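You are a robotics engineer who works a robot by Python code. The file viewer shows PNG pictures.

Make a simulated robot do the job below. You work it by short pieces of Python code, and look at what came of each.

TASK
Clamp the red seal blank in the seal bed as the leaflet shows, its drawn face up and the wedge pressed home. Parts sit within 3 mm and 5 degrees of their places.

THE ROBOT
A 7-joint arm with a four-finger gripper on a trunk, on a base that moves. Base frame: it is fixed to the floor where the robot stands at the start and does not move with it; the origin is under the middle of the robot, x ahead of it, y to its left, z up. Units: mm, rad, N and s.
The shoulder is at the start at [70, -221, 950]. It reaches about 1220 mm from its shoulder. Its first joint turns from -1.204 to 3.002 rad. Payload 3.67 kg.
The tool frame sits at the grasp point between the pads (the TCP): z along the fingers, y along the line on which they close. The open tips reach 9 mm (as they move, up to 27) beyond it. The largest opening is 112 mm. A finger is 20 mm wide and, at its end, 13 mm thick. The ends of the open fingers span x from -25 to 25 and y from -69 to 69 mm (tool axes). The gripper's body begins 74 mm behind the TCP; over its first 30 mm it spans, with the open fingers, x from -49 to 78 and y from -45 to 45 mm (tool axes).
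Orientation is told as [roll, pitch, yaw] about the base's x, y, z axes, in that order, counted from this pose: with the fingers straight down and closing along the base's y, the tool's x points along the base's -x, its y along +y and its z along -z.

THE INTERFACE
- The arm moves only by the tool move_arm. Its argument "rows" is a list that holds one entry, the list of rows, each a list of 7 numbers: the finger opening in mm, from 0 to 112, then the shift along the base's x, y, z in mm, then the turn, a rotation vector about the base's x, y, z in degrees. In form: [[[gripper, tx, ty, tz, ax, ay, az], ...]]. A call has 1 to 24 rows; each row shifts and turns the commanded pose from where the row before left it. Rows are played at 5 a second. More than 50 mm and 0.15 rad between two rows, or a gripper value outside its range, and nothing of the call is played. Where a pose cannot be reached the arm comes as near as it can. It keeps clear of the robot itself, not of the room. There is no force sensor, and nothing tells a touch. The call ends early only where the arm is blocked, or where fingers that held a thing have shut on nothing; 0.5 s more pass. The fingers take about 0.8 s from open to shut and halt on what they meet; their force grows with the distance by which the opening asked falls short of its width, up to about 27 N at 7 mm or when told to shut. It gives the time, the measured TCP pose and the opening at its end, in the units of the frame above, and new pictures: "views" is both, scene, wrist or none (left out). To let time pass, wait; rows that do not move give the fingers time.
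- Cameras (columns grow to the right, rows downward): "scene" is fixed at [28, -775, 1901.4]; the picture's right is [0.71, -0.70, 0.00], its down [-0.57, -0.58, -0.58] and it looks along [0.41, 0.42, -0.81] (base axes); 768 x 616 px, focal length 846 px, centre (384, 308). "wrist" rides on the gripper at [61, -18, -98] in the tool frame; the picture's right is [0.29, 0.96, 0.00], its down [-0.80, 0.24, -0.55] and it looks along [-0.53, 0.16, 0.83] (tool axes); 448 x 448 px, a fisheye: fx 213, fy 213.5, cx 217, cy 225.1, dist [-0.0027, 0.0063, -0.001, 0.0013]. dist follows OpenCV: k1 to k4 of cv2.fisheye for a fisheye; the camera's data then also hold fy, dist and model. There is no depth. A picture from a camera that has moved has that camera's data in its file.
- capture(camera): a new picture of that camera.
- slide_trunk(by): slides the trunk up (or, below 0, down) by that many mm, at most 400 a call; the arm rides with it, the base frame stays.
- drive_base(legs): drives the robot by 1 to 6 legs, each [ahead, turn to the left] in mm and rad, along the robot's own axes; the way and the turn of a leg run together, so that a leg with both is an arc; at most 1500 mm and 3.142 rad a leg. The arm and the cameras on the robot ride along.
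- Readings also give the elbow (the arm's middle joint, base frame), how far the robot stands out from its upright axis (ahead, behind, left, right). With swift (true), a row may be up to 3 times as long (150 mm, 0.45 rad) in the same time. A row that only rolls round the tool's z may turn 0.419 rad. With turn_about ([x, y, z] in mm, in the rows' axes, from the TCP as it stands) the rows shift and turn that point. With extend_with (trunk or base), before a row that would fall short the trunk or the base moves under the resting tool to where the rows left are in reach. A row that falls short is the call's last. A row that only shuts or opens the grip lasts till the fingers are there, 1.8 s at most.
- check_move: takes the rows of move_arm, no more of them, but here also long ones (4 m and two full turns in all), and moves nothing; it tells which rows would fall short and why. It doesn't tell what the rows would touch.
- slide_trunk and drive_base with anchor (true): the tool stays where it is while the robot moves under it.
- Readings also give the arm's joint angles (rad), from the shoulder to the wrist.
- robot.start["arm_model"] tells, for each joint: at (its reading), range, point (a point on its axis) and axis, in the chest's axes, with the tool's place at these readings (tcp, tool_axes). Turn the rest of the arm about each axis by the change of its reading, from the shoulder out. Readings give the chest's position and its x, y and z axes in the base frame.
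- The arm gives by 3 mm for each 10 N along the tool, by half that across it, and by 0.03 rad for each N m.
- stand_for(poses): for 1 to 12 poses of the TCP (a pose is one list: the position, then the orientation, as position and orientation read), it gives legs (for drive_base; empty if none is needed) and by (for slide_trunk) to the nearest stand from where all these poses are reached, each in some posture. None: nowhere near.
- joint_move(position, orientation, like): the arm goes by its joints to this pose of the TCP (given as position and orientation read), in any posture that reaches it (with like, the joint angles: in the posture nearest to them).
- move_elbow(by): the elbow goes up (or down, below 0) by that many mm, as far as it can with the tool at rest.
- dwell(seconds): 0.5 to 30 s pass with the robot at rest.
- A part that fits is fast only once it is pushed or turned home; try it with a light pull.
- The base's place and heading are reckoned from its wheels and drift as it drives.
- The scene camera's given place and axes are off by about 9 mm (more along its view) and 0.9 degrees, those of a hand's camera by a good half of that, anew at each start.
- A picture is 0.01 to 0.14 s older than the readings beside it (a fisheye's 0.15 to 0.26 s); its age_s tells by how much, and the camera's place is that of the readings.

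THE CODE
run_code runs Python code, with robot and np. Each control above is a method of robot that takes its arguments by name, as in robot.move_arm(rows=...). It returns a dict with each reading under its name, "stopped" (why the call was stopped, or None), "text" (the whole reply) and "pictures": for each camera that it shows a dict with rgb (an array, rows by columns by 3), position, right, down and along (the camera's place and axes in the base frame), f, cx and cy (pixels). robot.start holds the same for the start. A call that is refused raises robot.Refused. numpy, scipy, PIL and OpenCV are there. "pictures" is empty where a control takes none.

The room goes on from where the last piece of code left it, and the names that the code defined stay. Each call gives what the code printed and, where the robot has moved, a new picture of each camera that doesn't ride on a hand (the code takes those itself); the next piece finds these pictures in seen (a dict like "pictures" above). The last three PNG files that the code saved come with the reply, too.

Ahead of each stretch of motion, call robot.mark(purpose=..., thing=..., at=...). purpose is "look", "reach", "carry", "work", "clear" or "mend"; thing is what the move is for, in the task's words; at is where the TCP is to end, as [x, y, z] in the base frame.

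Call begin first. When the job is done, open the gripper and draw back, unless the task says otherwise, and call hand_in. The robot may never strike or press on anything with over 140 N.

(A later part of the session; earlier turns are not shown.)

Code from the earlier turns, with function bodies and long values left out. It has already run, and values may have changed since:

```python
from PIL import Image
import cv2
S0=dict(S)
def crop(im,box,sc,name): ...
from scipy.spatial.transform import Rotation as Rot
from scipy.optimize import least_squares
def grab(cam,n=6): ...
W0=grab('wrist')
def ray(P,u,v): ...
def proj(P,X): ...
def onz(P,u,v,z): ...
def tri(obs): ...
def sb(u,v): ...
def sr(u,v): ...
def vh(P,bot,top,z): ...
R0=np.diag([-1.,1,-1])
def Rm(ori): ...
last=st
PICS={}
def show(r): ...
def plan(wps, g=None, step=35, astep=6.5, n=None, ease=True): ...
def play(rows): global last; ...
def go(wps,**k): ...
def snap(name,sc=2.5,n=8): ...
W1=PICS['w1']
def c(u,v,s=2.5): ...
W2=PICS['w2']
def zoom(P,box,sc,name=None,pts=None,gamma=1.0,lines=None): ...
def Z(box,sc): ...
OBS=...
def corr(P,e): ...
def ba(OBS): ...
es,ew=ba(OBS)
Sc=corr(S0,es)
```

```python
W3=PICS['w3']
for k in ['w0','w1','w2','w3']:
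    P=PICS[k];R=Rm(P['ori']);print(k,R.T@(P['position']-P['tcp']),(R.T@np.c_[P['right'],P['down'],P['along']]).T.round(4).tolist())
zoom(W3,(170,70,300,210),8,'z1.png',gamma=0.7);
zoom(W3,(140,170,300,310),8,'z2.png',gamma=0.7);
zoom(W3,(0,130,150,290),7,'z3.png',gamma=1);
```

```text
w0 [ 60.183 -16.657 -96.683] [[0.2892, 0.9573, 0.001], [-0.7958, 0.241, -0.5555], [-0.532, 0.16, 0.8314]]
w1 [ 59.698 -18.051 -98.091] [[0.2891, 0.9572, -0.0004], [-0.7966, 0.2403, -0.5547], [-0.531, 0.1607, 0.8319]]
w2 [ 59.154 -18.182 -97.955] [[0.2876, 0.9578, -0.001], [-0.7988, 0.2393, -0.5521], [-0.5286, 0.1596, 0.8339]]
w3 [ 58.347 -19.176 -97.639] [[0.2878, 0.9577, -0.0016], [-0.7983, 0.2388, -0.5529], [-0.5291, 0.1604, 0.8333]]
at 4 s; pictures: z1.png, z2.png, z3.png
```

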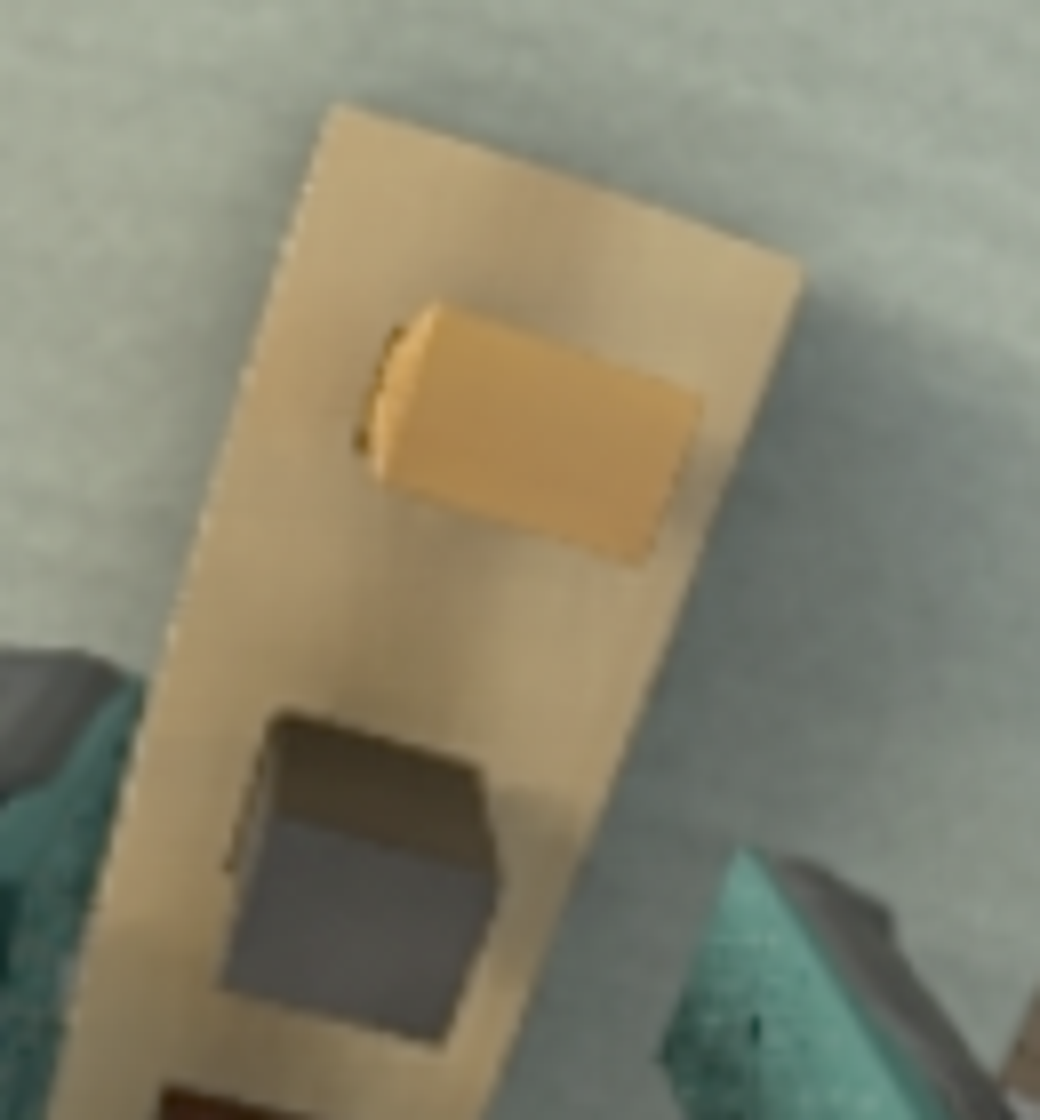

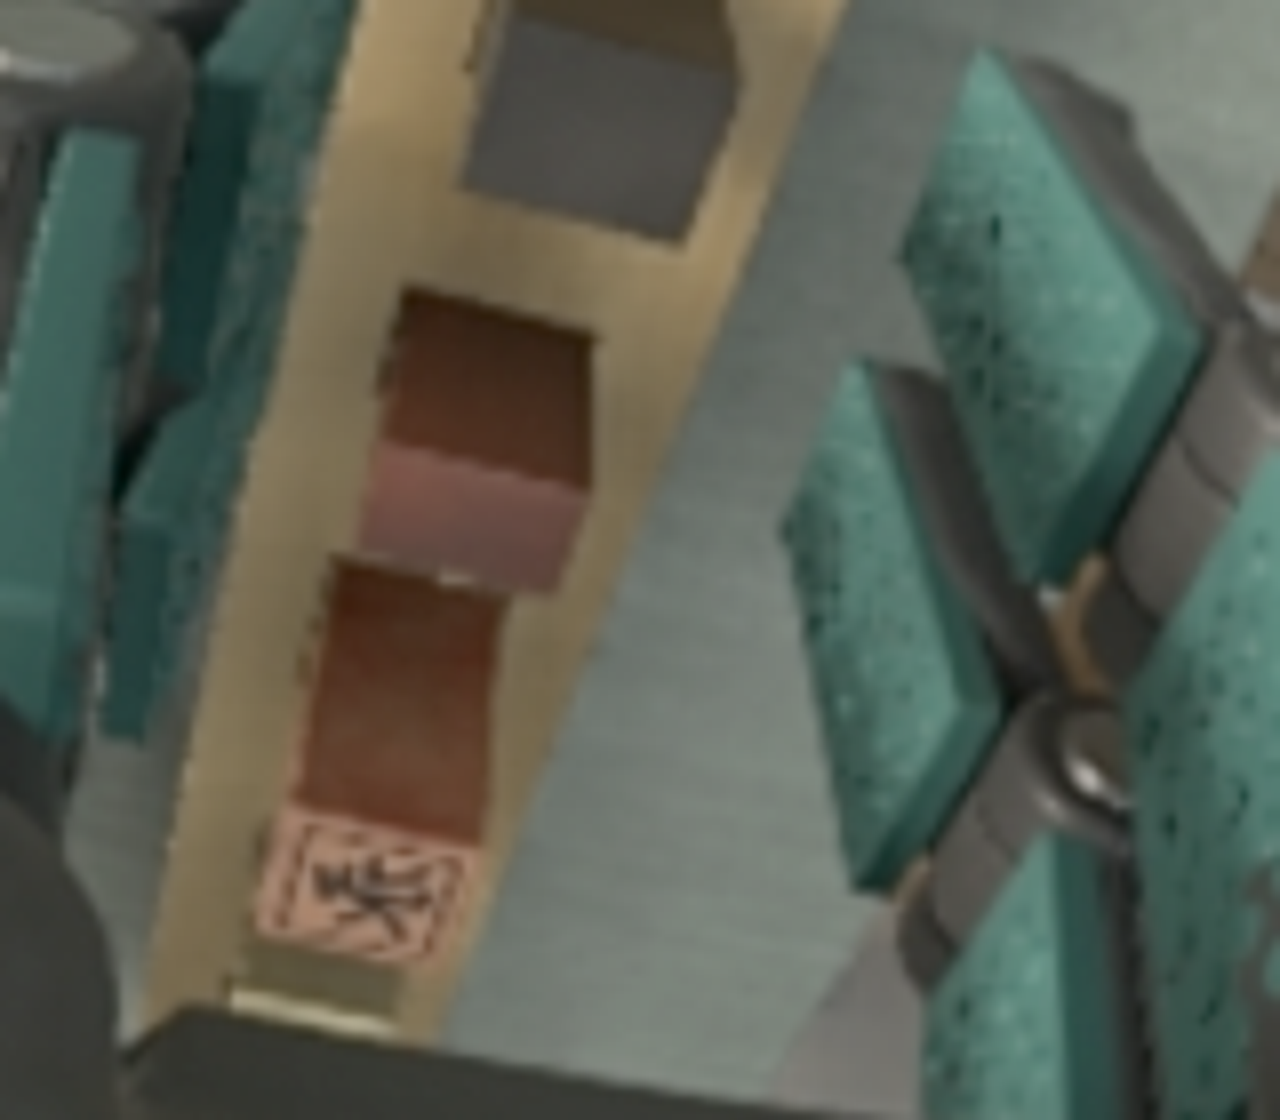

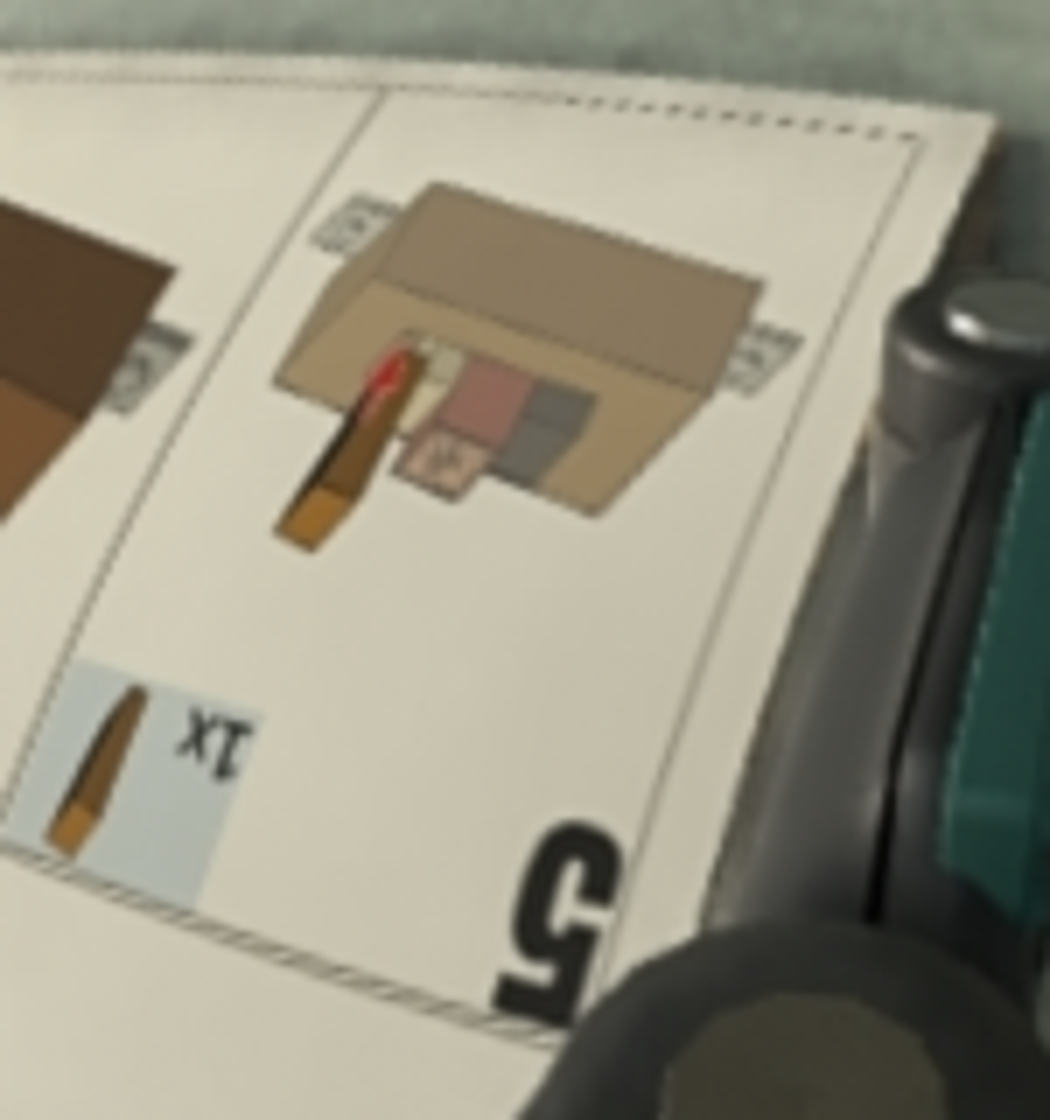

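```python
a=zoom(W1,(110,135,180,265),8,gamma=0.6);b=zoom(W2,(250,175,335,305),8,gamma=0.6)
Image.fromarray(np.hstack([a,b])).save('z1.png')
a=zoom(W0,(70,135,140,265),8,gamma=0.6);b=zoom(W0,(275,190,360,320),8,gamma=0.6)
Image.fromarray(np.hstack([a,b])).save('z2.png')
zoom(S0,(320,220,450,320),10,'z3.png',gamma=0.6);
```

```text
at 4 s; pictures: z1.png, z2.png, z3.png
```

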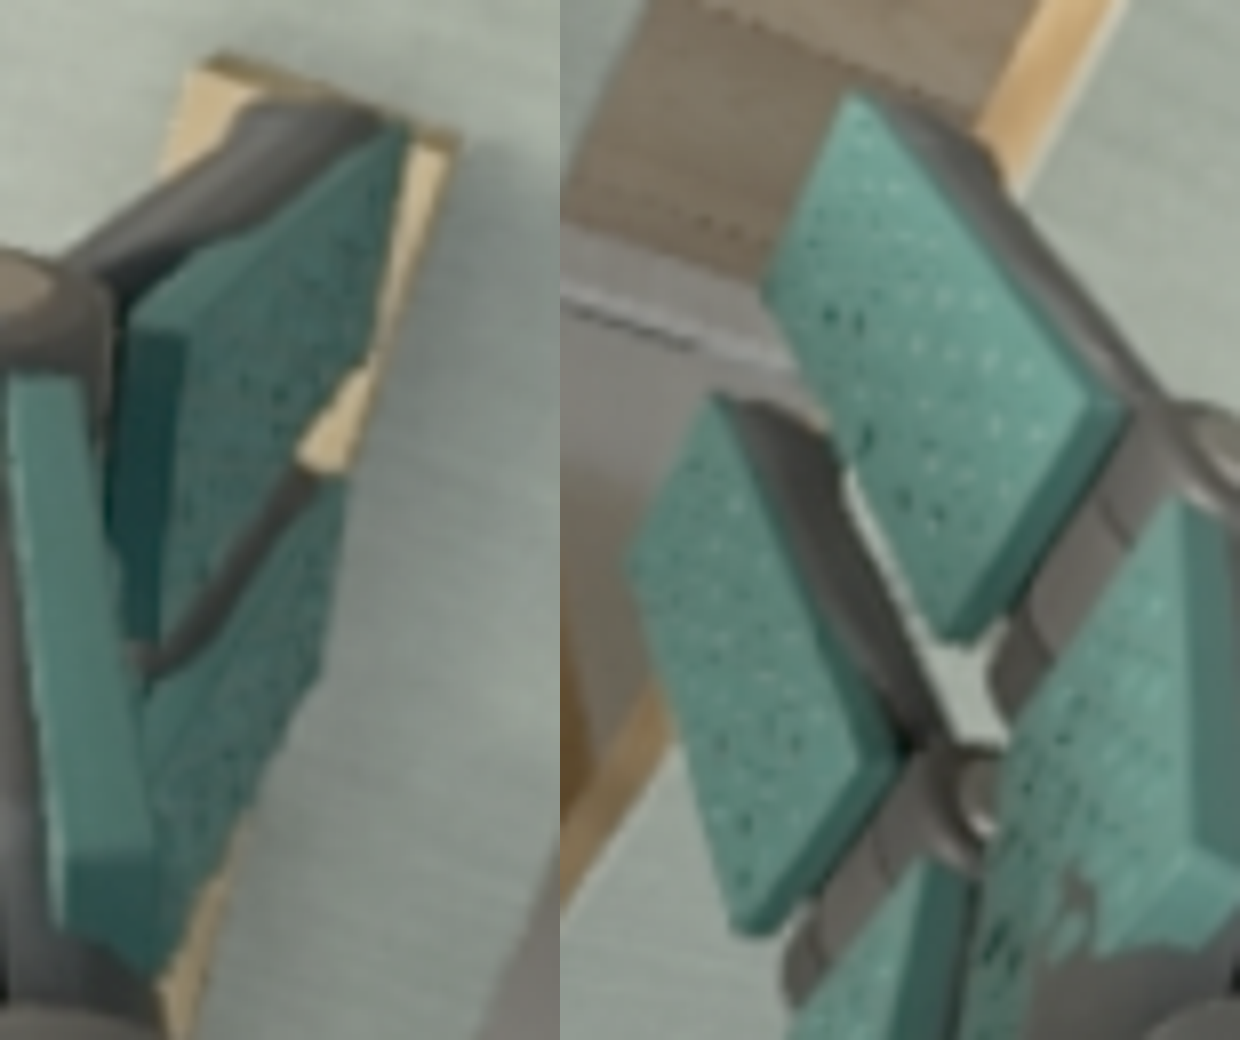

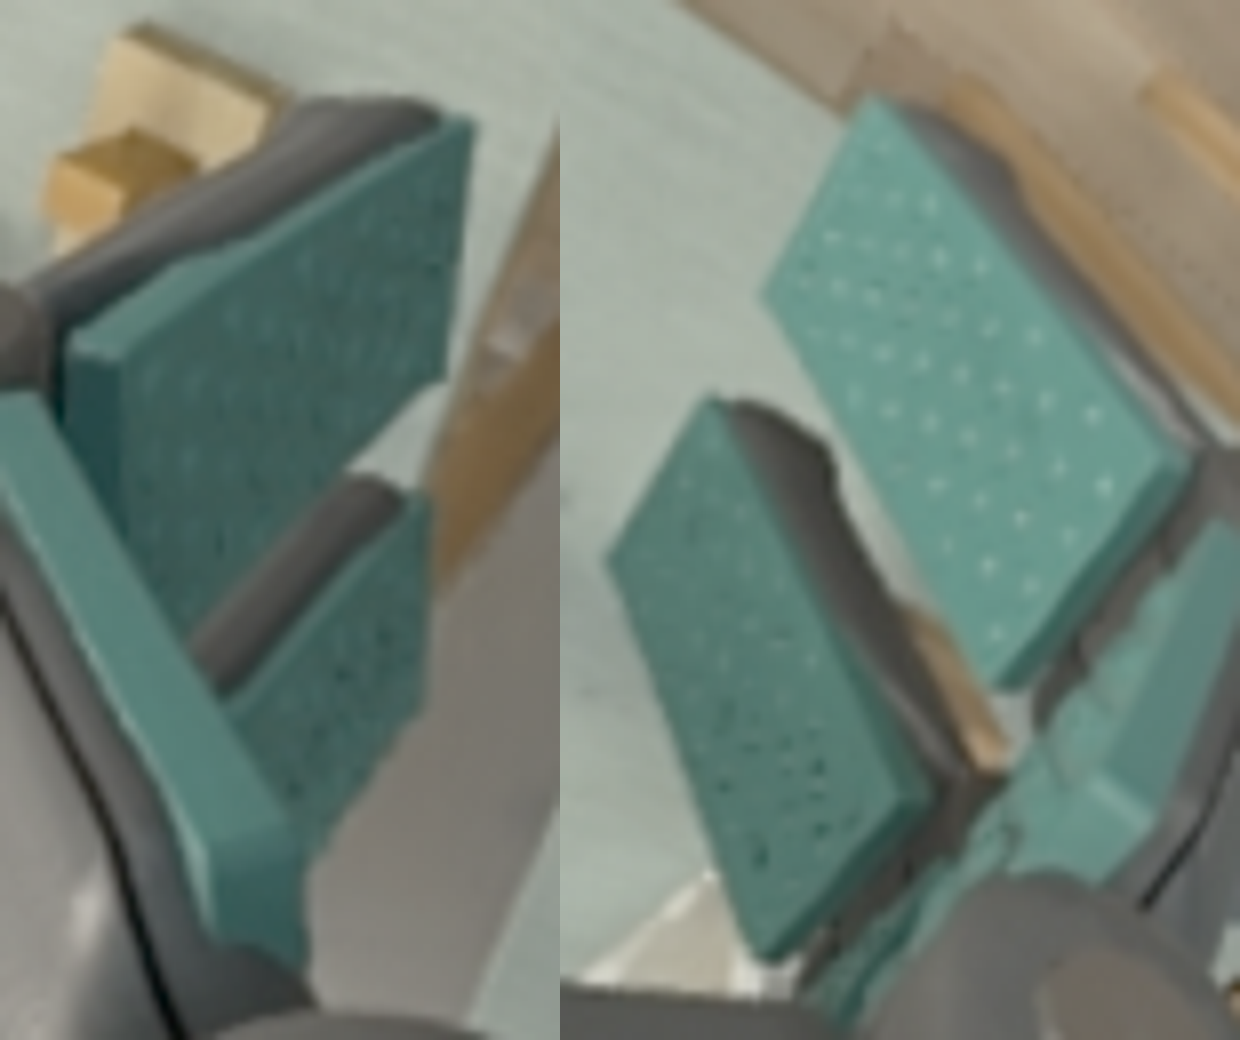

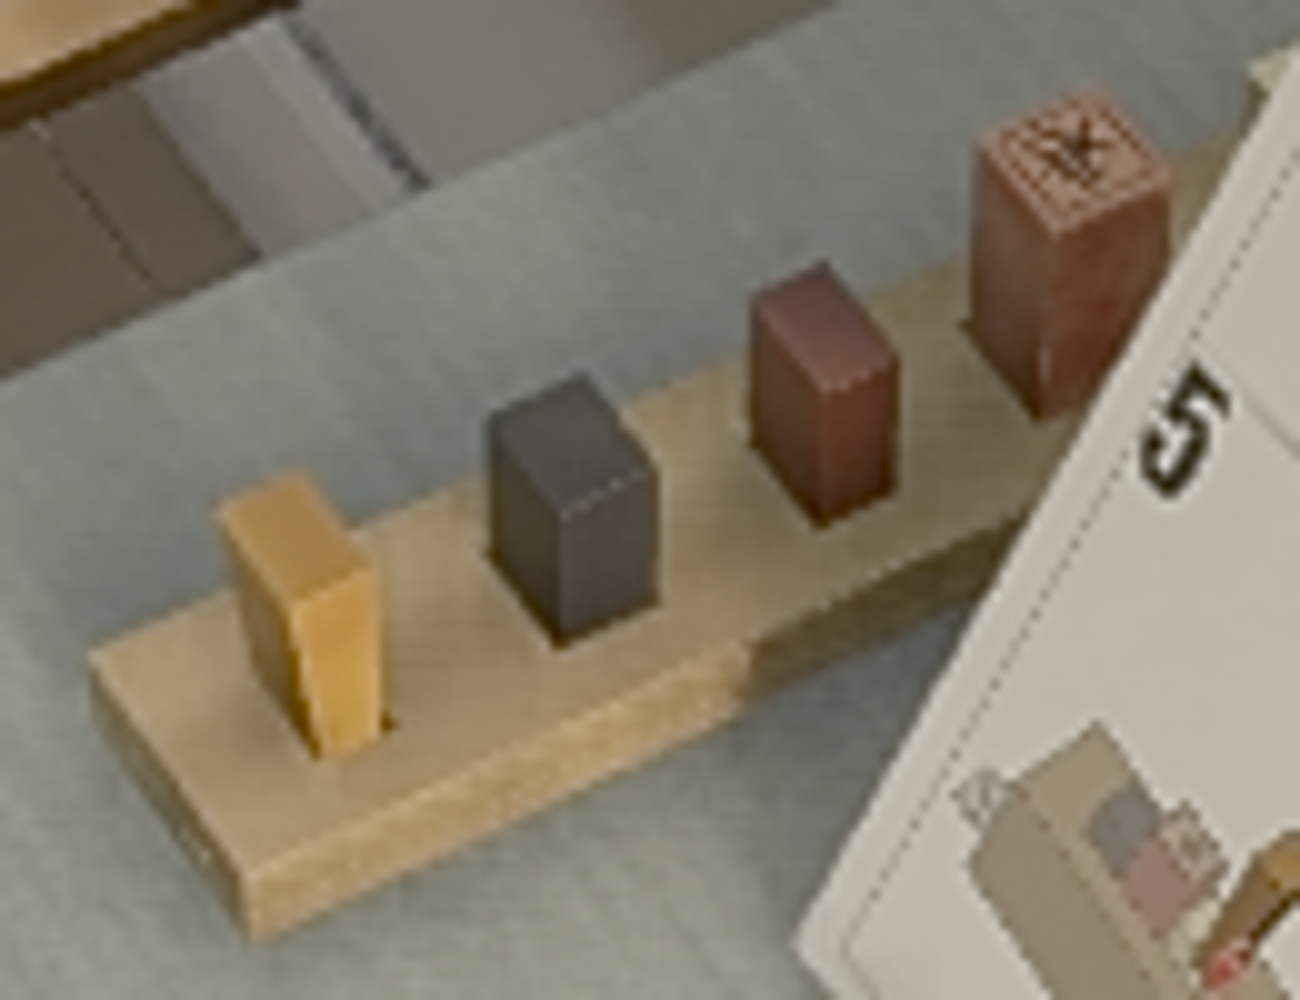

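```python
Mn=np.array([[0.2884,0.9575,0.0],[-0.7974,0.2402,-0.5538],[-0.5302,0.1597,0.8326]]).T
U,_,Vt=np.linalg.svd(Mn);Mn=U@Vt
pn=np.array([60.7,-18.2,-98.])
def toolpose_from_pic(P):
    M=np.c_[P['right'],P['down'],P['along']];U,_,Vt=np.linalg.svd(M);M=U@Vt
    R=M@Mn.T;return P['position']-R@pn,R
PAR={}  # name -> [value, prior, sigma]
def par(n,v,s=None):
    v=np.atleast_1d(np.array(v,float));PAR[n]=[v.copy(),v.copy(),np.broadcast_to(np.array(300. if s is None else s,float),v.shape).copy()]
par('mount',np.zeros(6),[3.5]*3+[0.006]*3);par('scene',np.zeros(6),[6,6,12,.011,.011,.011])
def addpic(k):
    P=PICS[k];P['T']=toolpose_from_pic(P)
    print(k,'pic pose',P['T'][0].round(1),Rot.from_matrix(P['T'][1]@R0).as_euler('xyz').round(4),'read',P['tcp'],P['ori'])
    par('e_'+k,np.zeros(6),[0.7]*3+[0.002]*3)
for k in ['w0','w1','w2','w3']: addpic(k)
def V(): return {k:v[0] for k,v in PAR.items()}
def tpose(k,v):
    if k=='tool': return np.zeros(3),np.eye(3)
    p,R=PICS[k]['T'];e=v['e_'+k];return p+e[:3],Rot.from_rotvec(e[3:]).as_matrix()@R
def cam(k,v=None):
    v=v or V()
    if k[0]=='s': return corr(PICS[k],v['scene'])
    p,R=tpose(k,v);Q=dict(PICS['w0' if k=='tool' else k]);m=v['mount']
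    Q['position']=p+R@(pn+m[:3]);Q['right'],Q['down'],Q['along']=(R@Mn@Rot.from_rotvec(m[3:]).as_matrix()).T
    return Q
OB=[]
def ob(k,fn,uv,s=0.35,tag=''): OB.append((k,fn,np.array(uv,float),s,tag))
def solve(verbose=True,free=None):
    ks=list(PAR) if free is None else free;sz=np.cumsum([0]+[len(PAR[k][0]) for k in ks])
    base=V()
    def un(x): return {**base,**{k:x[sz[i]:sz[i+1]] for i,k in enumerate(ks)}}
    pr=np.concatenate([PAR[k][1] for k in ks]);sg=np.concatenate([PAR[k][2] for k in ks])
    G={}
    for o in OB: G.setdefault(o[0],[]).append(o)
    UV={k:np.array([o[2] for o in g]) for k,g in G.items()};SG={k:np.array([o[3] for o in g])[:,None] for k,g in G.items()}
    def res(x):
        v=un(x);r=[(x-pr)/sg]
        for k,g in G.items(): r.append(((proj(cam(k,v),np.array([o[1](v) for o in g]))-UV[k])/SG[k]).ravel())
        return np.concatenate(r)
    r=least_squares(res,np.concatenate([PAR[k][0] for k in ks]),x_scale='jac',loss='soft_l1',f_scale=2,max_nfev=25,ftol=1e-5)
    sd=np.sqrt(np.diag(np.linalg.pinv(r.jac.T@r.jac)));v=un(r.x)
    for i,k in enumerate(ks):
        PAR[k][0]=v[k].copy()
        if verbose is True or (verbose and any(k.startswith(p) for p in verbose)): print(k,v[k].round(3),'+-',sd[sz[i]:sz[i+1]].round(2))
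    print('cost',r.cost,len(r.fun))
    for k,g in G.items():
        e=proj(cam(k,v),np.array([o[1](v) for o in g]))-UV[k]
        print(k,'rms',np.sqrt((e**2).mean()).round(2),[(o[4],ee.round(1).tolist()) for o,ee in zip(g,e) if np.abs(ee).max()>2.7*o[3]])
# pads
par('pad',[25,5,38,0,0],[0.4,0.4,10,0.4,0.4]) # xo, xi, length, dy tip, dy top
par('tip112',9,0.5);par('tip80',20);par('tip48',25)
def padpt(w,side,ix,top):
    def f(v):
        xo,xi,L,dy,dy2=v['pad'];return np.array([[xo,xi,-xi,-xo][ix],side*(w/2+(dy2 if top else dy)),v['tip%d'%w][0]-L*top])
    return f
def pads(w,side,zf,tips,tops):
    for top,L in enumerate((tips,tops)):
        for i,p in enumerate(L):
            if p: ob('tool',padpt(w,side,i,top),zf(*p),0.5,f'pad{w},{side},{i},{top}')
zl=Z((70,135),8);zr=Z((275-70,190),8)
pads(112,-1,zl,[(477,119),(446,380),(433,493),(425,703)],[(120,362)])
pads(112,1,zr,[(869,93),(757,296),(706,393),(604,560)],[(1168,456),(992,686),(902,795),(757,962)])
zl=Z((110,135),8);zr=Z((250-70,175),8)
pads(80,-1,zl,[(410,123),(367,362),(349,477),(320,677)],[(187,337),(158,641)])
pads(80,1,zr,[(851,87),(759,296),(711,392),(623,570)],[(1090,398),(938,642),(860,757),(733,936)])
z1=Z((170,70),8);z2=Z((140,170),8);z3=Z((0,130),7)
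pads(48,-1,z1,[(147,680)],[])
pads(48,1,z2,[(980,42),(896,259),(851,358),(777,532)],[(1160,322),(1028,580),(962,700),(852,888)])
pads(48,-1,z2,[],[None,None,(168,525),(141,742)])
# free points
par('zt',736)
def freept(n,obs,table=False,s=0.6):
    X=tri([(cam(k),*uv) for k,uv in obs.items()])[0]
    par('p_'+n,X[:2] if table else X)
    for k,uv in obs.items(): ptob(n,k,uv,s)
def ptob(n,k,uv,s=0.6):
    ob(k,(lambda v:np.r_[v['p_'+n],v['zt']]) if len(PAR['p_'+n][0])==2 else (lambda v:v['p_'+n]),uv,s,n)
freept('A',{**OBS['A'],'w3':c(899,116)},True);freept('B',{**OBS['B'],'w3':c(1017,216)})
freept('sp1',{**OBS['sp1'],'w3':c(382,35)},True);freept('sp2',{**OBS['sp2'],'w3':c(179,123)},True);freept('sp3',{**OBS['sp3'],'w3':c(112,191)},True)
freept('wt',{**OBS['wt'],'w3':c(1089,702)})
freept('lbl',{'s':(399.2,314),'w3':z3(998,116)})
def Rz(a): return np.array([[np.cos(a),-np.sin(a),0],[np.sin(a),np.cos(a),0],[0,0,1.]])
par('rack',[597,-118,-0.25,54,20]) # near end centre, yaw, width, height
def rackpt(side,top=1,a=0):
    def f(v):
        x,y,t,w,h=v['rack'];return np.array([x,y,v['zt'][0]+h*top])+Rz(t)@[a,side*w/2,0]
    return f
zs=Z((320,220),10);zw2=Z((130,120),7)
for k,uv,sd,tp in [('s',zs(86,657),1,1),('s',zs(248,878),-1,1),('s',zs(252,948),-1,0),('w3',z1(336,100),-1,1),('w3',z1(806,262),1,1),('w2',zw2(246,99),-1,1),('w2',zw2(562,194),1,1),('w1',Z((110,135),8)(194,70),-1,1),('w1',Z((110,135),8)(452,153),1,1),('w0',Z((70,135),8)(116,40),-1,1)]:
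    ob(k,rackpt(sd,tp),uv,0.4,f'rack{sd}{tp}')
# parts: pose x,y,ztop,yaw ; dims thickness,width
def partpt(n,sx,sy,z='top',pose=None):
    def f(v):
        x,y,zz,t=v[pose or 'r_'+n][:4];T,W=v['d_'+n][:2]
        return np.array([x,y,zz if z=='top' else v['zt'][0]+v['rack'][4]])+Rz(t)@[sx*T/2,sy*W/2,0]
    return f
def tops(n,k,zf,pts,s=0.35,pose=None):  # near-left, near-right, far-right, far-left
    for (sx,sy),p in zip([(-1,1),(-1,-1),(1,-1),(1,1)],pts):
        if p: ob(k,partpt(n,sx,sy,pose=pose),zf(*p),s,f'{n}{sx}{sy}')
for n,p,d in [('wedge',[625,-125,800],[16,24]),('black',[673,-138,793],[18,24]),('dred',[720,-150,793],[14,24]),('seal',[768,-162,806],[24,24])]:
    par('r_'+n,p+[-0.25]);par('d_'+n,d)
tops('wedge','s',zs,[(213,507),(293,605),(378,565),(296,468)])
tops('black','s',zs,[(486,414),(562,512),(659,464),(582,369)])
tops('dred','s',zs,[(749,298),(823,391),(900,353),(824,259)])
tops('seal','s',zs,[(976,140),(1055,238),(1174,176),(1094,82)])
tops('wedge','w3',z1,[(705,396),(440,299),(379,482),(644,570)])
tops('black','w3',z1,[(502,879),(268,815),(219,988),(443,1050)])
tops('dred','w3',z2,[(594,494),(381,440),(356,547),(556,597)])
tops('seal','w3',z2,[(486,846),(286,803),(254,932),(442,971)])
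tops('wedge','w2',zw2,[(414,345),(250,299),(223,402),(383,446)])
tops('black','w2',zw2,[(334,620),(193,581),(166,678),(303,717)])
tops('dred','w2',zw2,[(266,864),(137,829),(125,894),(250,927)])
tops('seal','w2',zw2,[(211,1078),(92,1046),None,None])
import time;t=time.time();solve();print(time.time()-t)
```

```text
w0 pic pose [ 520.7  134.5 1076.3] [-0.001 -0.002 -0.   ] read [ 520.   132.9 1077.5] [-0.001  0.    -0.001]
w1 pic pose [575.9 -22.2 973.5] [ 0.006 -0.001 -0.12 ] read [574.8 -22.3 973.3] [ 0.005  0.    -0.121]
w2 pic pose [613.  -86.7 901.2] [ 0.003  0.002 -0.21 ] read [611.7 -86.4 901.4] [ 0.003  0.    -0.209]
w3 pic pose [ 670.4 -138.9  850.8] [ 0.    0.   -0.24] read [ 668.4 -137.5  851.2] [-0.001 -0.001 -0.239]
mount [-0.628  0.307 -2.559  0.004  0.006  0.008] +- [0.37 0.28 0.74 0.   0.   0.  ]
scene [ 1.203 -1.745  4.456  0.008  0.017  0.011] +- [4.74 4.98 6.34 0.   0.   0.  ]
e_w0 [ 0.058 -0.167  0.203 -0.    -0.    -0.002] +- [0.62 0.65 0.67 0.   0.   0.  ]
e_w1 [-0.195  0.003  0.142  0.001  0.    -0.002] +- [0.54 0.55 0.62 0.   0.   0.  ]
e_w2 [ 0.036  0.031 -0.152 -0.    -0.     0.004] +- [0.46 0.46 0.51 0.   0.   0.  ]
e_w3 [ 0.067  0.124 -0.195 -0.001  0.001  0.   ] +- [0.52 0.52 0.54 0.   0.   0.  ]
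pad [24.651  5.193 44.002  0.049  1.926] +- [0.14 0.09 0.34 0.21 0.2 ]
tip112 [9.05] +- [0.5]
tip80 [20.978] +- [0.54]
tip48 [26.236] +- [0.57]
zt [735.444] +- [1.59]
p_A [514.87    7.951] +- [0.89 0.83]
p_B [535.234  90.108 734.419] +- [0.91 1.13 1.91]
p_sp1 [ 513.041 -205.838] +- [0.92 0.89]
p_sp2 [ 532.752 -299.519] +- [0.97 1.33]
p_sp3 [ 555.531 -339.291] +- [0.99 1.44]
p_wt [767.262 194.596 838.611] +- [1.57 1.64 1.65]
p_lbl [ 653.043 -213.703  742.033] +- [1.12 1.   2.15]
rack [ 597.851 -119.14    -0.247   54.475   20.628] +- [0.74 0.55 0.01 0.46 0.88]
r_wedge [ 623.199 -125.632  801.39    -0.252] +- [0.7  0.5  1.34 0.01]
d_wedge [16.594 24.325] +- [0.24 0.25]
r_black [ 674.816 -139.11   792.886   -0.248] +- [0.91 0.56 1.43 0.01]
d_black [19.516 24.097] +- [0.28 0.28]
r_dred [ 722.999 -151.697  793.3     -0.248] +- [1.14 0.61 1.44 0.01]
d_dred [15.575 24.463] +- [0.33 0.3 ]
r_seal [ 771.441 -164.432  806.964   -0.24 ] +- [1.38 0.68 1.39 0.01]
d_seal [25.336 25.008] +- [0.46 0.34]
cost 91.69457792166787 339
tool rms 0.43 []
s rms 0.81 [('sp1', [0.1, 2.8]), ('sp2', [-0.7, -4.7])]
w0 rms 0.5 []
w1 rms 0.25 []
w2 rms 0.31 []
w3 rms 0.25 []
1.4317610263824463
at 4 s; pictures: none, as the robot has not moved
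```

```python
OB[:]=[o for o in OB if not(o[0]=='s' and o[4] in('sp1','sp2'))]
robot.mark(purpose='reach',thing='black block',at=[675,-139,808])
go([((675,-139.3,807.5),-14.3)],g=48,n=4)
snap('w4');
zoom(PICS['w4'],(140,120,310,310),6,'z1.png',gamma=0.7);
zoom(S0,(445,445,555,570),10,'z2.png',gamma=0.55);
```

```text
t 5.7 pos [673.3, -139.2, 807.1] ori [-0.002, 0.0, -0.246] w 47.9 stop None | cmd [ 675.  -139.3  807.5] [ 0.    0.   -0.25]
   q [2.522, 0.323, 0.443, 1.969, -0.721, -0.824, 0.995] elbow [391.7, -372.1, 1335.4] chest [-0.2, -1.0, 947.4]
at 6 s; pictures: scene, w4.png, z1.png, z2.png
```

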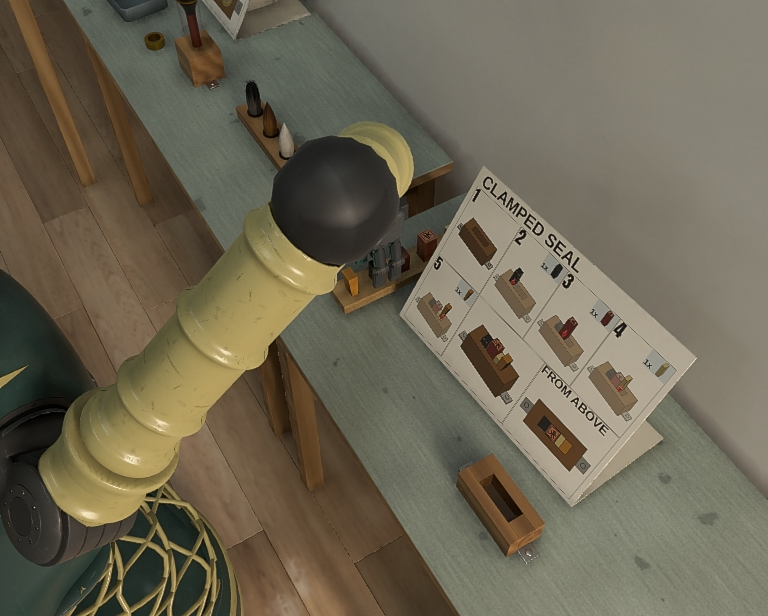

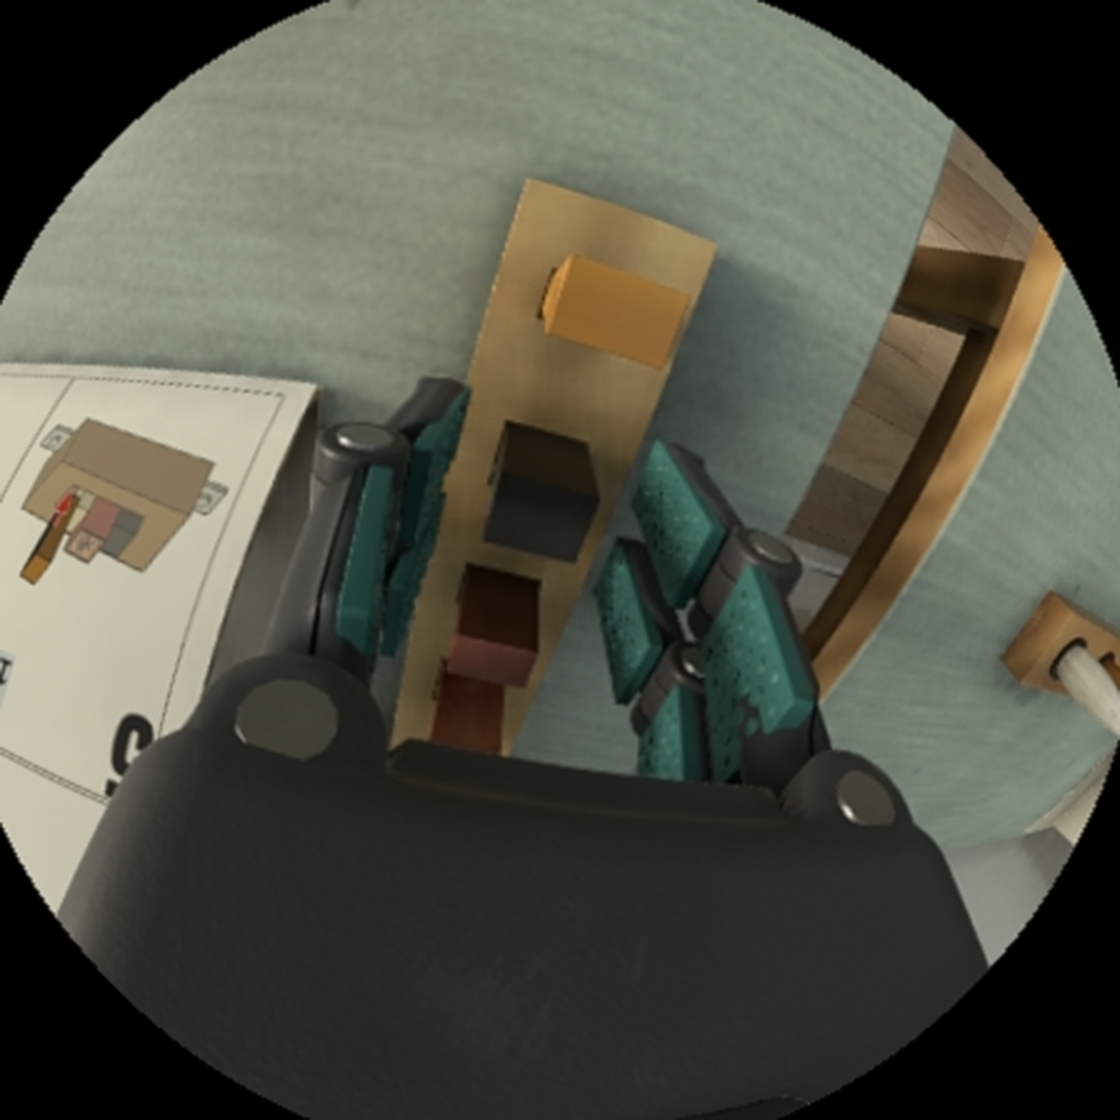

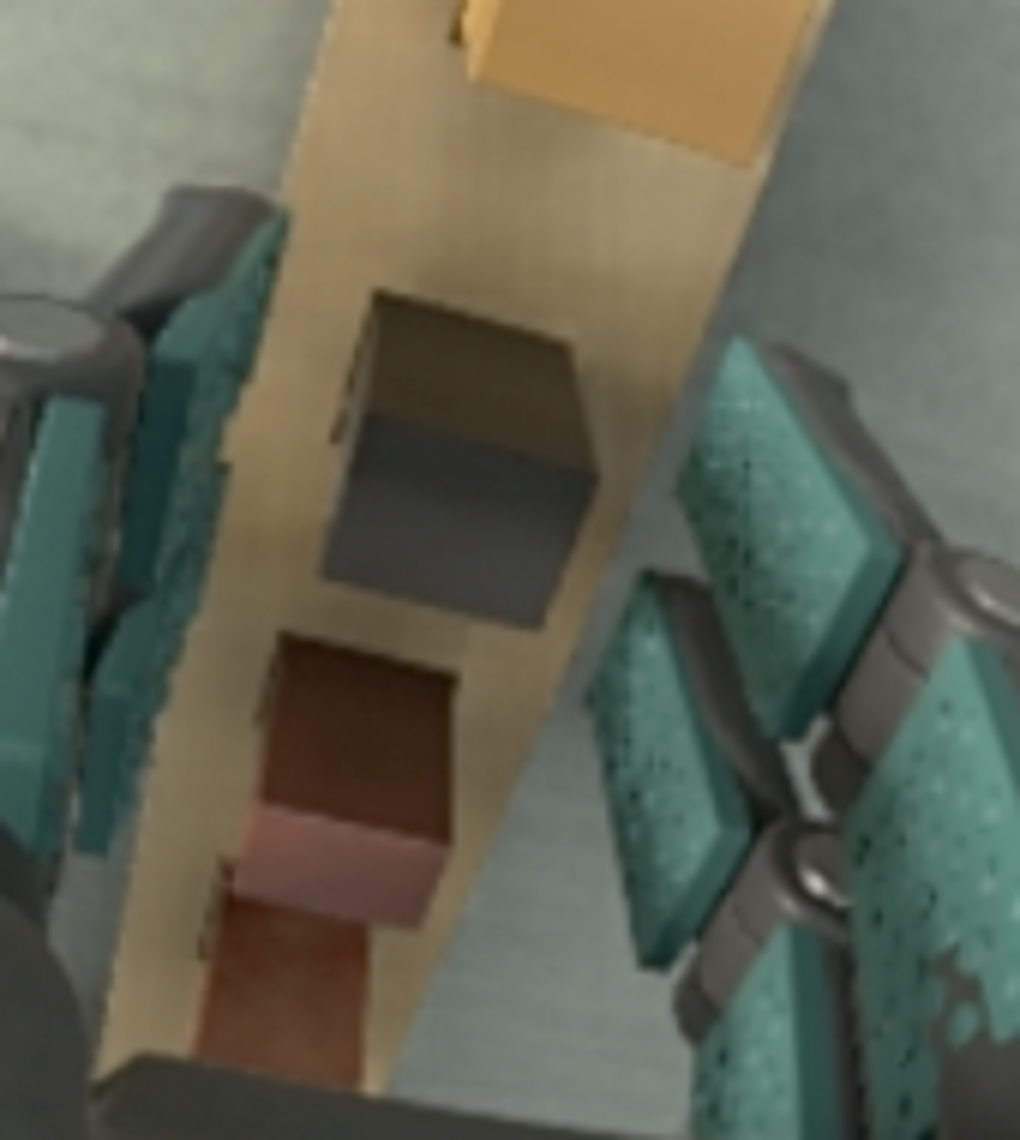

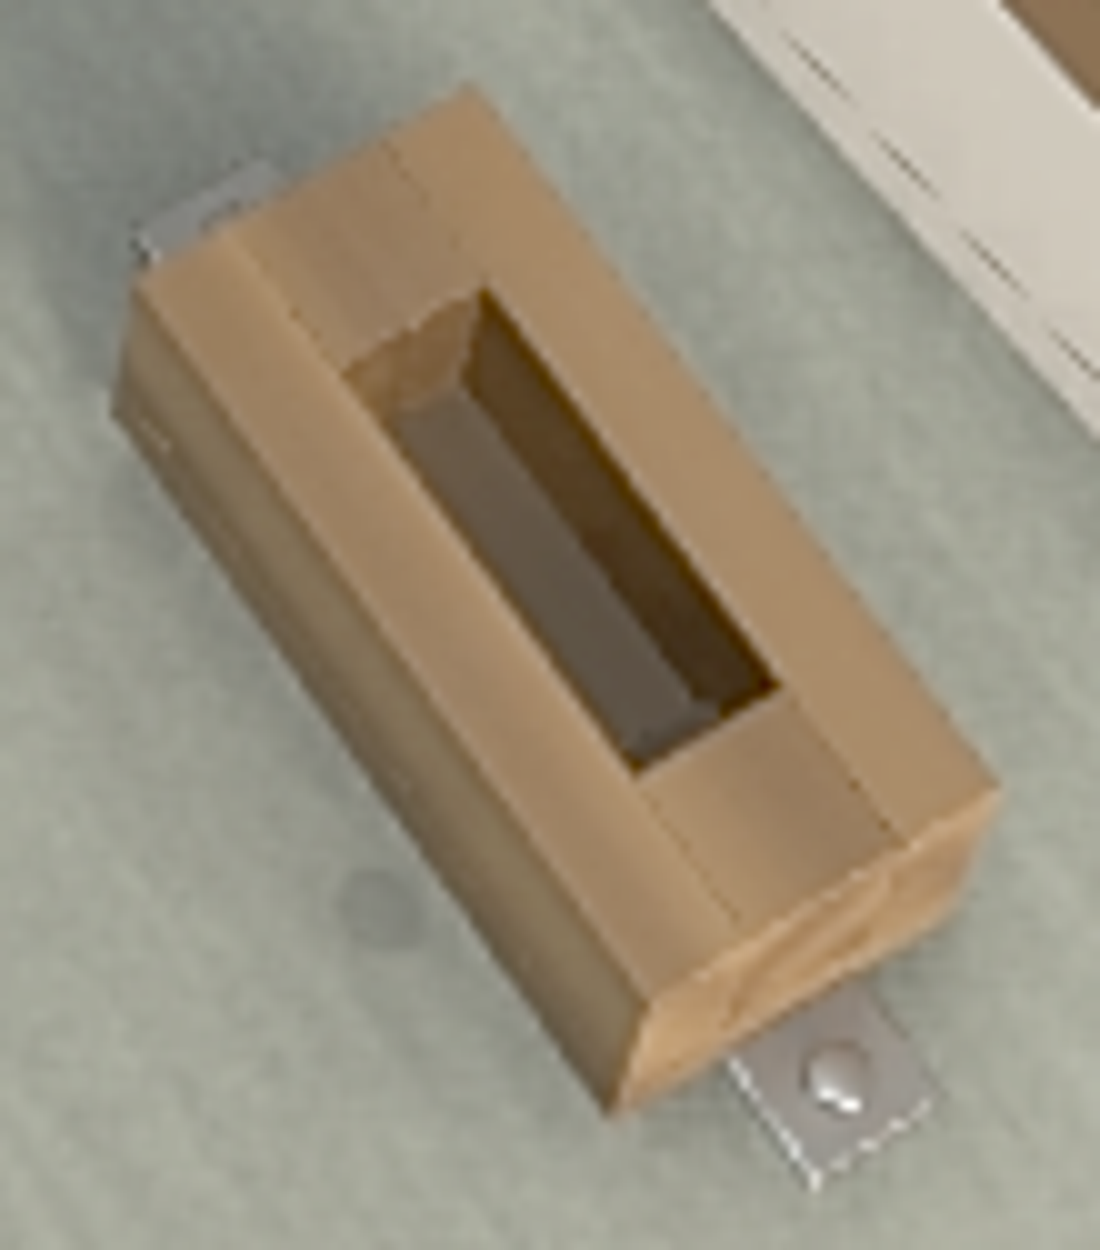

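```python
addpic('w4');z4=Z((140,120),6)
tops('black','w4',z4,[(602,477),(362,410),(320,576),(543,632)])
tops('dred','w4',z4,[(450,845),(259,802),(232,893),(418,930)])
tops('wedge','w4',z4,[None,None,(478,81),(751,169)])
tops('wedge','w4',c,[(689,295),(577,255)],0.5)
ob('w4',rackpt(-1),c(526,178),.5,'rack');ob('w4',rackpt(1),c(717,245),.5,'rack');ptob('lbl','w4',c(317,384))
pads(48,-1,z4,[(291,212),(250,378),(232,463)],[])
par('bed',[505,-560,-0.235,783]) # centre x,y,yaw(of the across axis),ztop
par('bdim',[59,125,25.5,35,-35,35,-27]) # width,length,slot width, slot left end, slot right end, depth, floor end
def bedf(v,a,l,dz=0):
    x,y,t,z=v['bed'];return np.array([x,y,z+dz])+Rz(t)@[a,l,0]
BP={'nl':lambda v:bedf(v,-v['bdim'][0]/2,v['bdim'][1]/2),'fl':lambda v:bedf(v,v['bdim'][0]/2,v['bdim'][1]/2),
'nr':lambda v:bedf(v,-v['bdim'][0]/2,-v['bdim'][1]/2),'fr':lambda v:bedf(v,v['bdim'][0]/2,-v['bdim'][1]/2),
'snl':lambda v:bedf(v,-v['bdim'][2]/2,v['bdim'][3]),'sfl':lambda v:bedf(v,v['bdim'][2]/2,v['bdim'][3]),
'snr':lambda v:bedf(v,-v['bdim'][2]/2,v['bdim'][4]),'sfr':lambda v:bedf(v,v['bdim'][2]/2,v['bdim'][4]),
'dfl':lambda v:bedf(v,v['bdim'][2]/2,v['bdim'][3],-v['bdim'][5]),'dfr':lambda v:bedf(v,v['bdim'][2]/2,v['bdim'][6],-v['bdim'][5]),
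'dnl':lambda v:bedf(v,-v['bdim'][2]/2,v['bdim'][3],-v['bdim'][5]),'dnr':lambda v:bedf(v,-v['bdim'][2]/2,v['bdim'][6],-v['bdim'][5])}
for n in ['nl','fl','nr','fr']: BP['b'+n]=(lambda n:lambda v:np.r_[BP[n](v)[:2],v['zt']])(n)
def bedobs(k,zf,s=0.35,**pts):
    for n,p in pts.items(): ob(k,BP[n],zf(*p),s,'bed'+n)
bedobs('s',Z((445,445),10),nl=(135,284),fl=(470,82),fr=(1004,788),nr=(650,1002),bnr=(610,1124),bnl=(108,412),snl=(339,373),sfl=(485,285),sfr=(783,686),snr=(636,778),dfl=(460,383),dfr=(694,700))
solve(verbose=['mount','scene','zt','rack','r_','d_','bed','bdim','tip','e_w4'])
def intool(k,X):
    p,R=tpose(k,V());return R.T@(X-p)
print(intool('w4',V()['r_black'][:3]))
```

```text
w4 pic pose [ 674.3 -136.8  805.7] [-0.002  0.001 -0.248] read [ 673.3 -139.2  807.1] [-0.002  0.    -0.246]
mount [-0.761  0.087 -2.73   0.005  0.008  0.009] +- [0.35 0.27 0.7  0.   0.   0.  ]
scene [ 1.96  -2.08   4.333  0.008  0.016  0.012] +- [4.62 4.88 6.   0.   0.   0.  ]
tip112 [9.057] +- [0.5]
tip80 [21.026] +- [0.54]
tip48 [26.292] +- [0.56]
zt [735.498] +- [1.44]
rack [ 597.484 -118.509   -0.25    54.712   20.219] +- [0.6  0.55 0.01 0.41 0.87]
r_wedge [ 622.918 -124.897  801.041   -0.25 ] +- [0.56 0.52 1.19 0.01]
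d_wedge [16.599 24.146] +- [0.18 0.21]
r_black [ 674.45  -138.393  792.468   -0.247] +- [0.76 0.56 1.29 0.01]
d_black [19.438 24.455] +- [0.22 0.23]
r_dred [ 722.803 -151.028  792.621   -0.247] +- [0.97 0.62 1.28 0.01]
d_dred [15.705 24.307] +- [0.26 0.24]
r_seal [ 771.263 -163.751  806.285   -0.241] +- [1.21 0.68 1.28 0.01]
d_seal [25.325 25.032] +- [0.45 0.33]
e_w4 [ 0.286 -1.952  0.814  0.001 -0.     0.001] +- [0.45 0.57 0.56 0.   0.   0.  ]
bed [ 501.541 -553.831   -0.249  780.825] +- [1.5  2.12 0.   1.76]
bdim [ 60.013 125.096  25.593  35.56  -35.261  32.798 -21.635] +- [0.62 0.73 0.52 0.44 0.44 1.22 0.63]
cost 90.85338572458217 412
tool rms 0.42 []
s rms 0.24 []
w0 rms 0.52 []
w1 rms 0.26 []
w2 rms 0.3 []
w3 rms 0.24 []
w4 rms 0.34 []
[ 0.199  0.326 14.063]
at 6 s; pictures: none, as the robot has not moved
```

```python
def addpic(k,loaded=False):
    P=PICS[k];p,R=toolpose_from_pic(P)
    ps=[p,P['tcp']];Rs=[R,Rm(P['ori'])]
    if 'cmd' in P and not loaded: ps.append(P['cmd'][0]+OFF)
    P['T']=(np.mean(ps,0),Rot.from_matrix(Rs).mean().as_matrix())
    print(k,'pic pose',p.round(1),Rot.from_matrix(R@R0).as_euler('xyz').round(4),'read',P['tcp'],P['ori'])
    par('e_'+k,np.zeros(6),[0.6]*3+[0.0015]*3)
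OFF=np.array([0,1.2,-0.4])
for k in ['w0','w1','w2','w3','w4']: addpic(k)
play([[14,0,0,0,0,0,0]])
snap('w5')
assert 19<last['width']<26
robot.mark(purpose='carry',thing='black block',at=[508,-529,812])
rows,Q=plan([((675,-139.3,840),-14.3),((672,-143,880),-13),((590,-290,905),22),((525,-480,890),62)],step=32)
print(Q.round(1))
play(rows);snap('w6');
zoom(PICS['w5'],(140,120,310,310),6,'z1.png',gamma=0.6);
```

```text
w0 pic pose [ 520.7  134.5 1076.3] [-0.001 -0.002 -0.   ] read [ 520.   132.9 1077.5] [-0.001  0.    -0.001]
w1 pic pose [575.9 -22.2 973.5] [ 0.006 -0.001 -0.12 ] read [574.8 -22.3 973.3] [ 0.005  0.    -0.121]
w2 pic pose [613.  -86.7 901.2] [ 0.003  0.002 -0.21 ] read [611.7 -86.4 901.4] [ 0.003  0.    -0.209]
w3 pic pose [ 670.4 -138.9  850.8] [ 0.    0.   -0.24] read [ 668.4 -137.5  851.2] [-0.001 -0.001 -0.239]
w4 pic pose [ 674.3 -136.8  805.7] [-0.002  0.001 -0.248] read [ 673.3 -139.2  807.1] [-0.002  0.    -0.246]
t 6.4 pos [675.1, -138.3, 806.8] ori [-0.002, 0.0, -0.246] w 25.4 stop None | cmd [ 675.  -139.3  807.5] [ 0.    0.   -0.25]
   q [2.522, 0.325, 0.443, 1.969, -0.721, -0.826, 0.995] elbow [391.7, -372.1, 1335.4] chest [-0.3, -1.1, 947.5]
[[ 675.  -139.3  807.5    0.     0.   -14.3]
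 [ 675.  -139.3  821.8    0.     0.   -14.3]
 [ 675.  -139.3  840.5    0.     0.   -14.3]
 [ 673.8 -140.8  867.     0.     0.   -13.8]
 [ 670.6 -144.9  882.6    0.     0.   -12.4]
 [ 661.9 -158.4  889.9    0.     0.    -8.9]
 [ 647.1 -182.9  896.1    0.     0.    -2.9]
 [ 628.3 -215.4  900.8    0.     0.     4.8]
 [ 608.7 -251.3  903.8    0.     0.    13.2]
 [ 592.1 -285.3  905.     0.     0.    20.9]
 [ 579.4 -315.3  904.9    0.     0.    27.6]
 [ 567.6 -344.8  904.2    0.     0.    34.1]
 [ 557.  -373.5  902.9    0.     0.    40.2]
 [ 547.7 -400.6  901.     0.     0.    45.9]
 [ 539.9 -425.5  898.4    0.     0.    51. ]
 [ 533.5 -447.5  895.5    0.     0.    55.5]
 [ 528.5 -465.9  892.6    0.     0.    59.2]
 [ 525.  -480.   890.     0.     0.    62. ]]
t 10.9 pos [524.7, -477.5, 890.8] ori [0.004, 0.003, 1.082] w 25.4 stop None | cmd [ 525. -480.  890.] [0.    0.    1.082]
   q [2.73, 1.45, 0.703, 2.136, -1.318, -1.756, -0.429] elbow [129.4, -737.8, 1017.5] chest [0.1, -0.9, 949.8]
at 11 s; pictures: scene, w5.png, w6.png, z1.png
```

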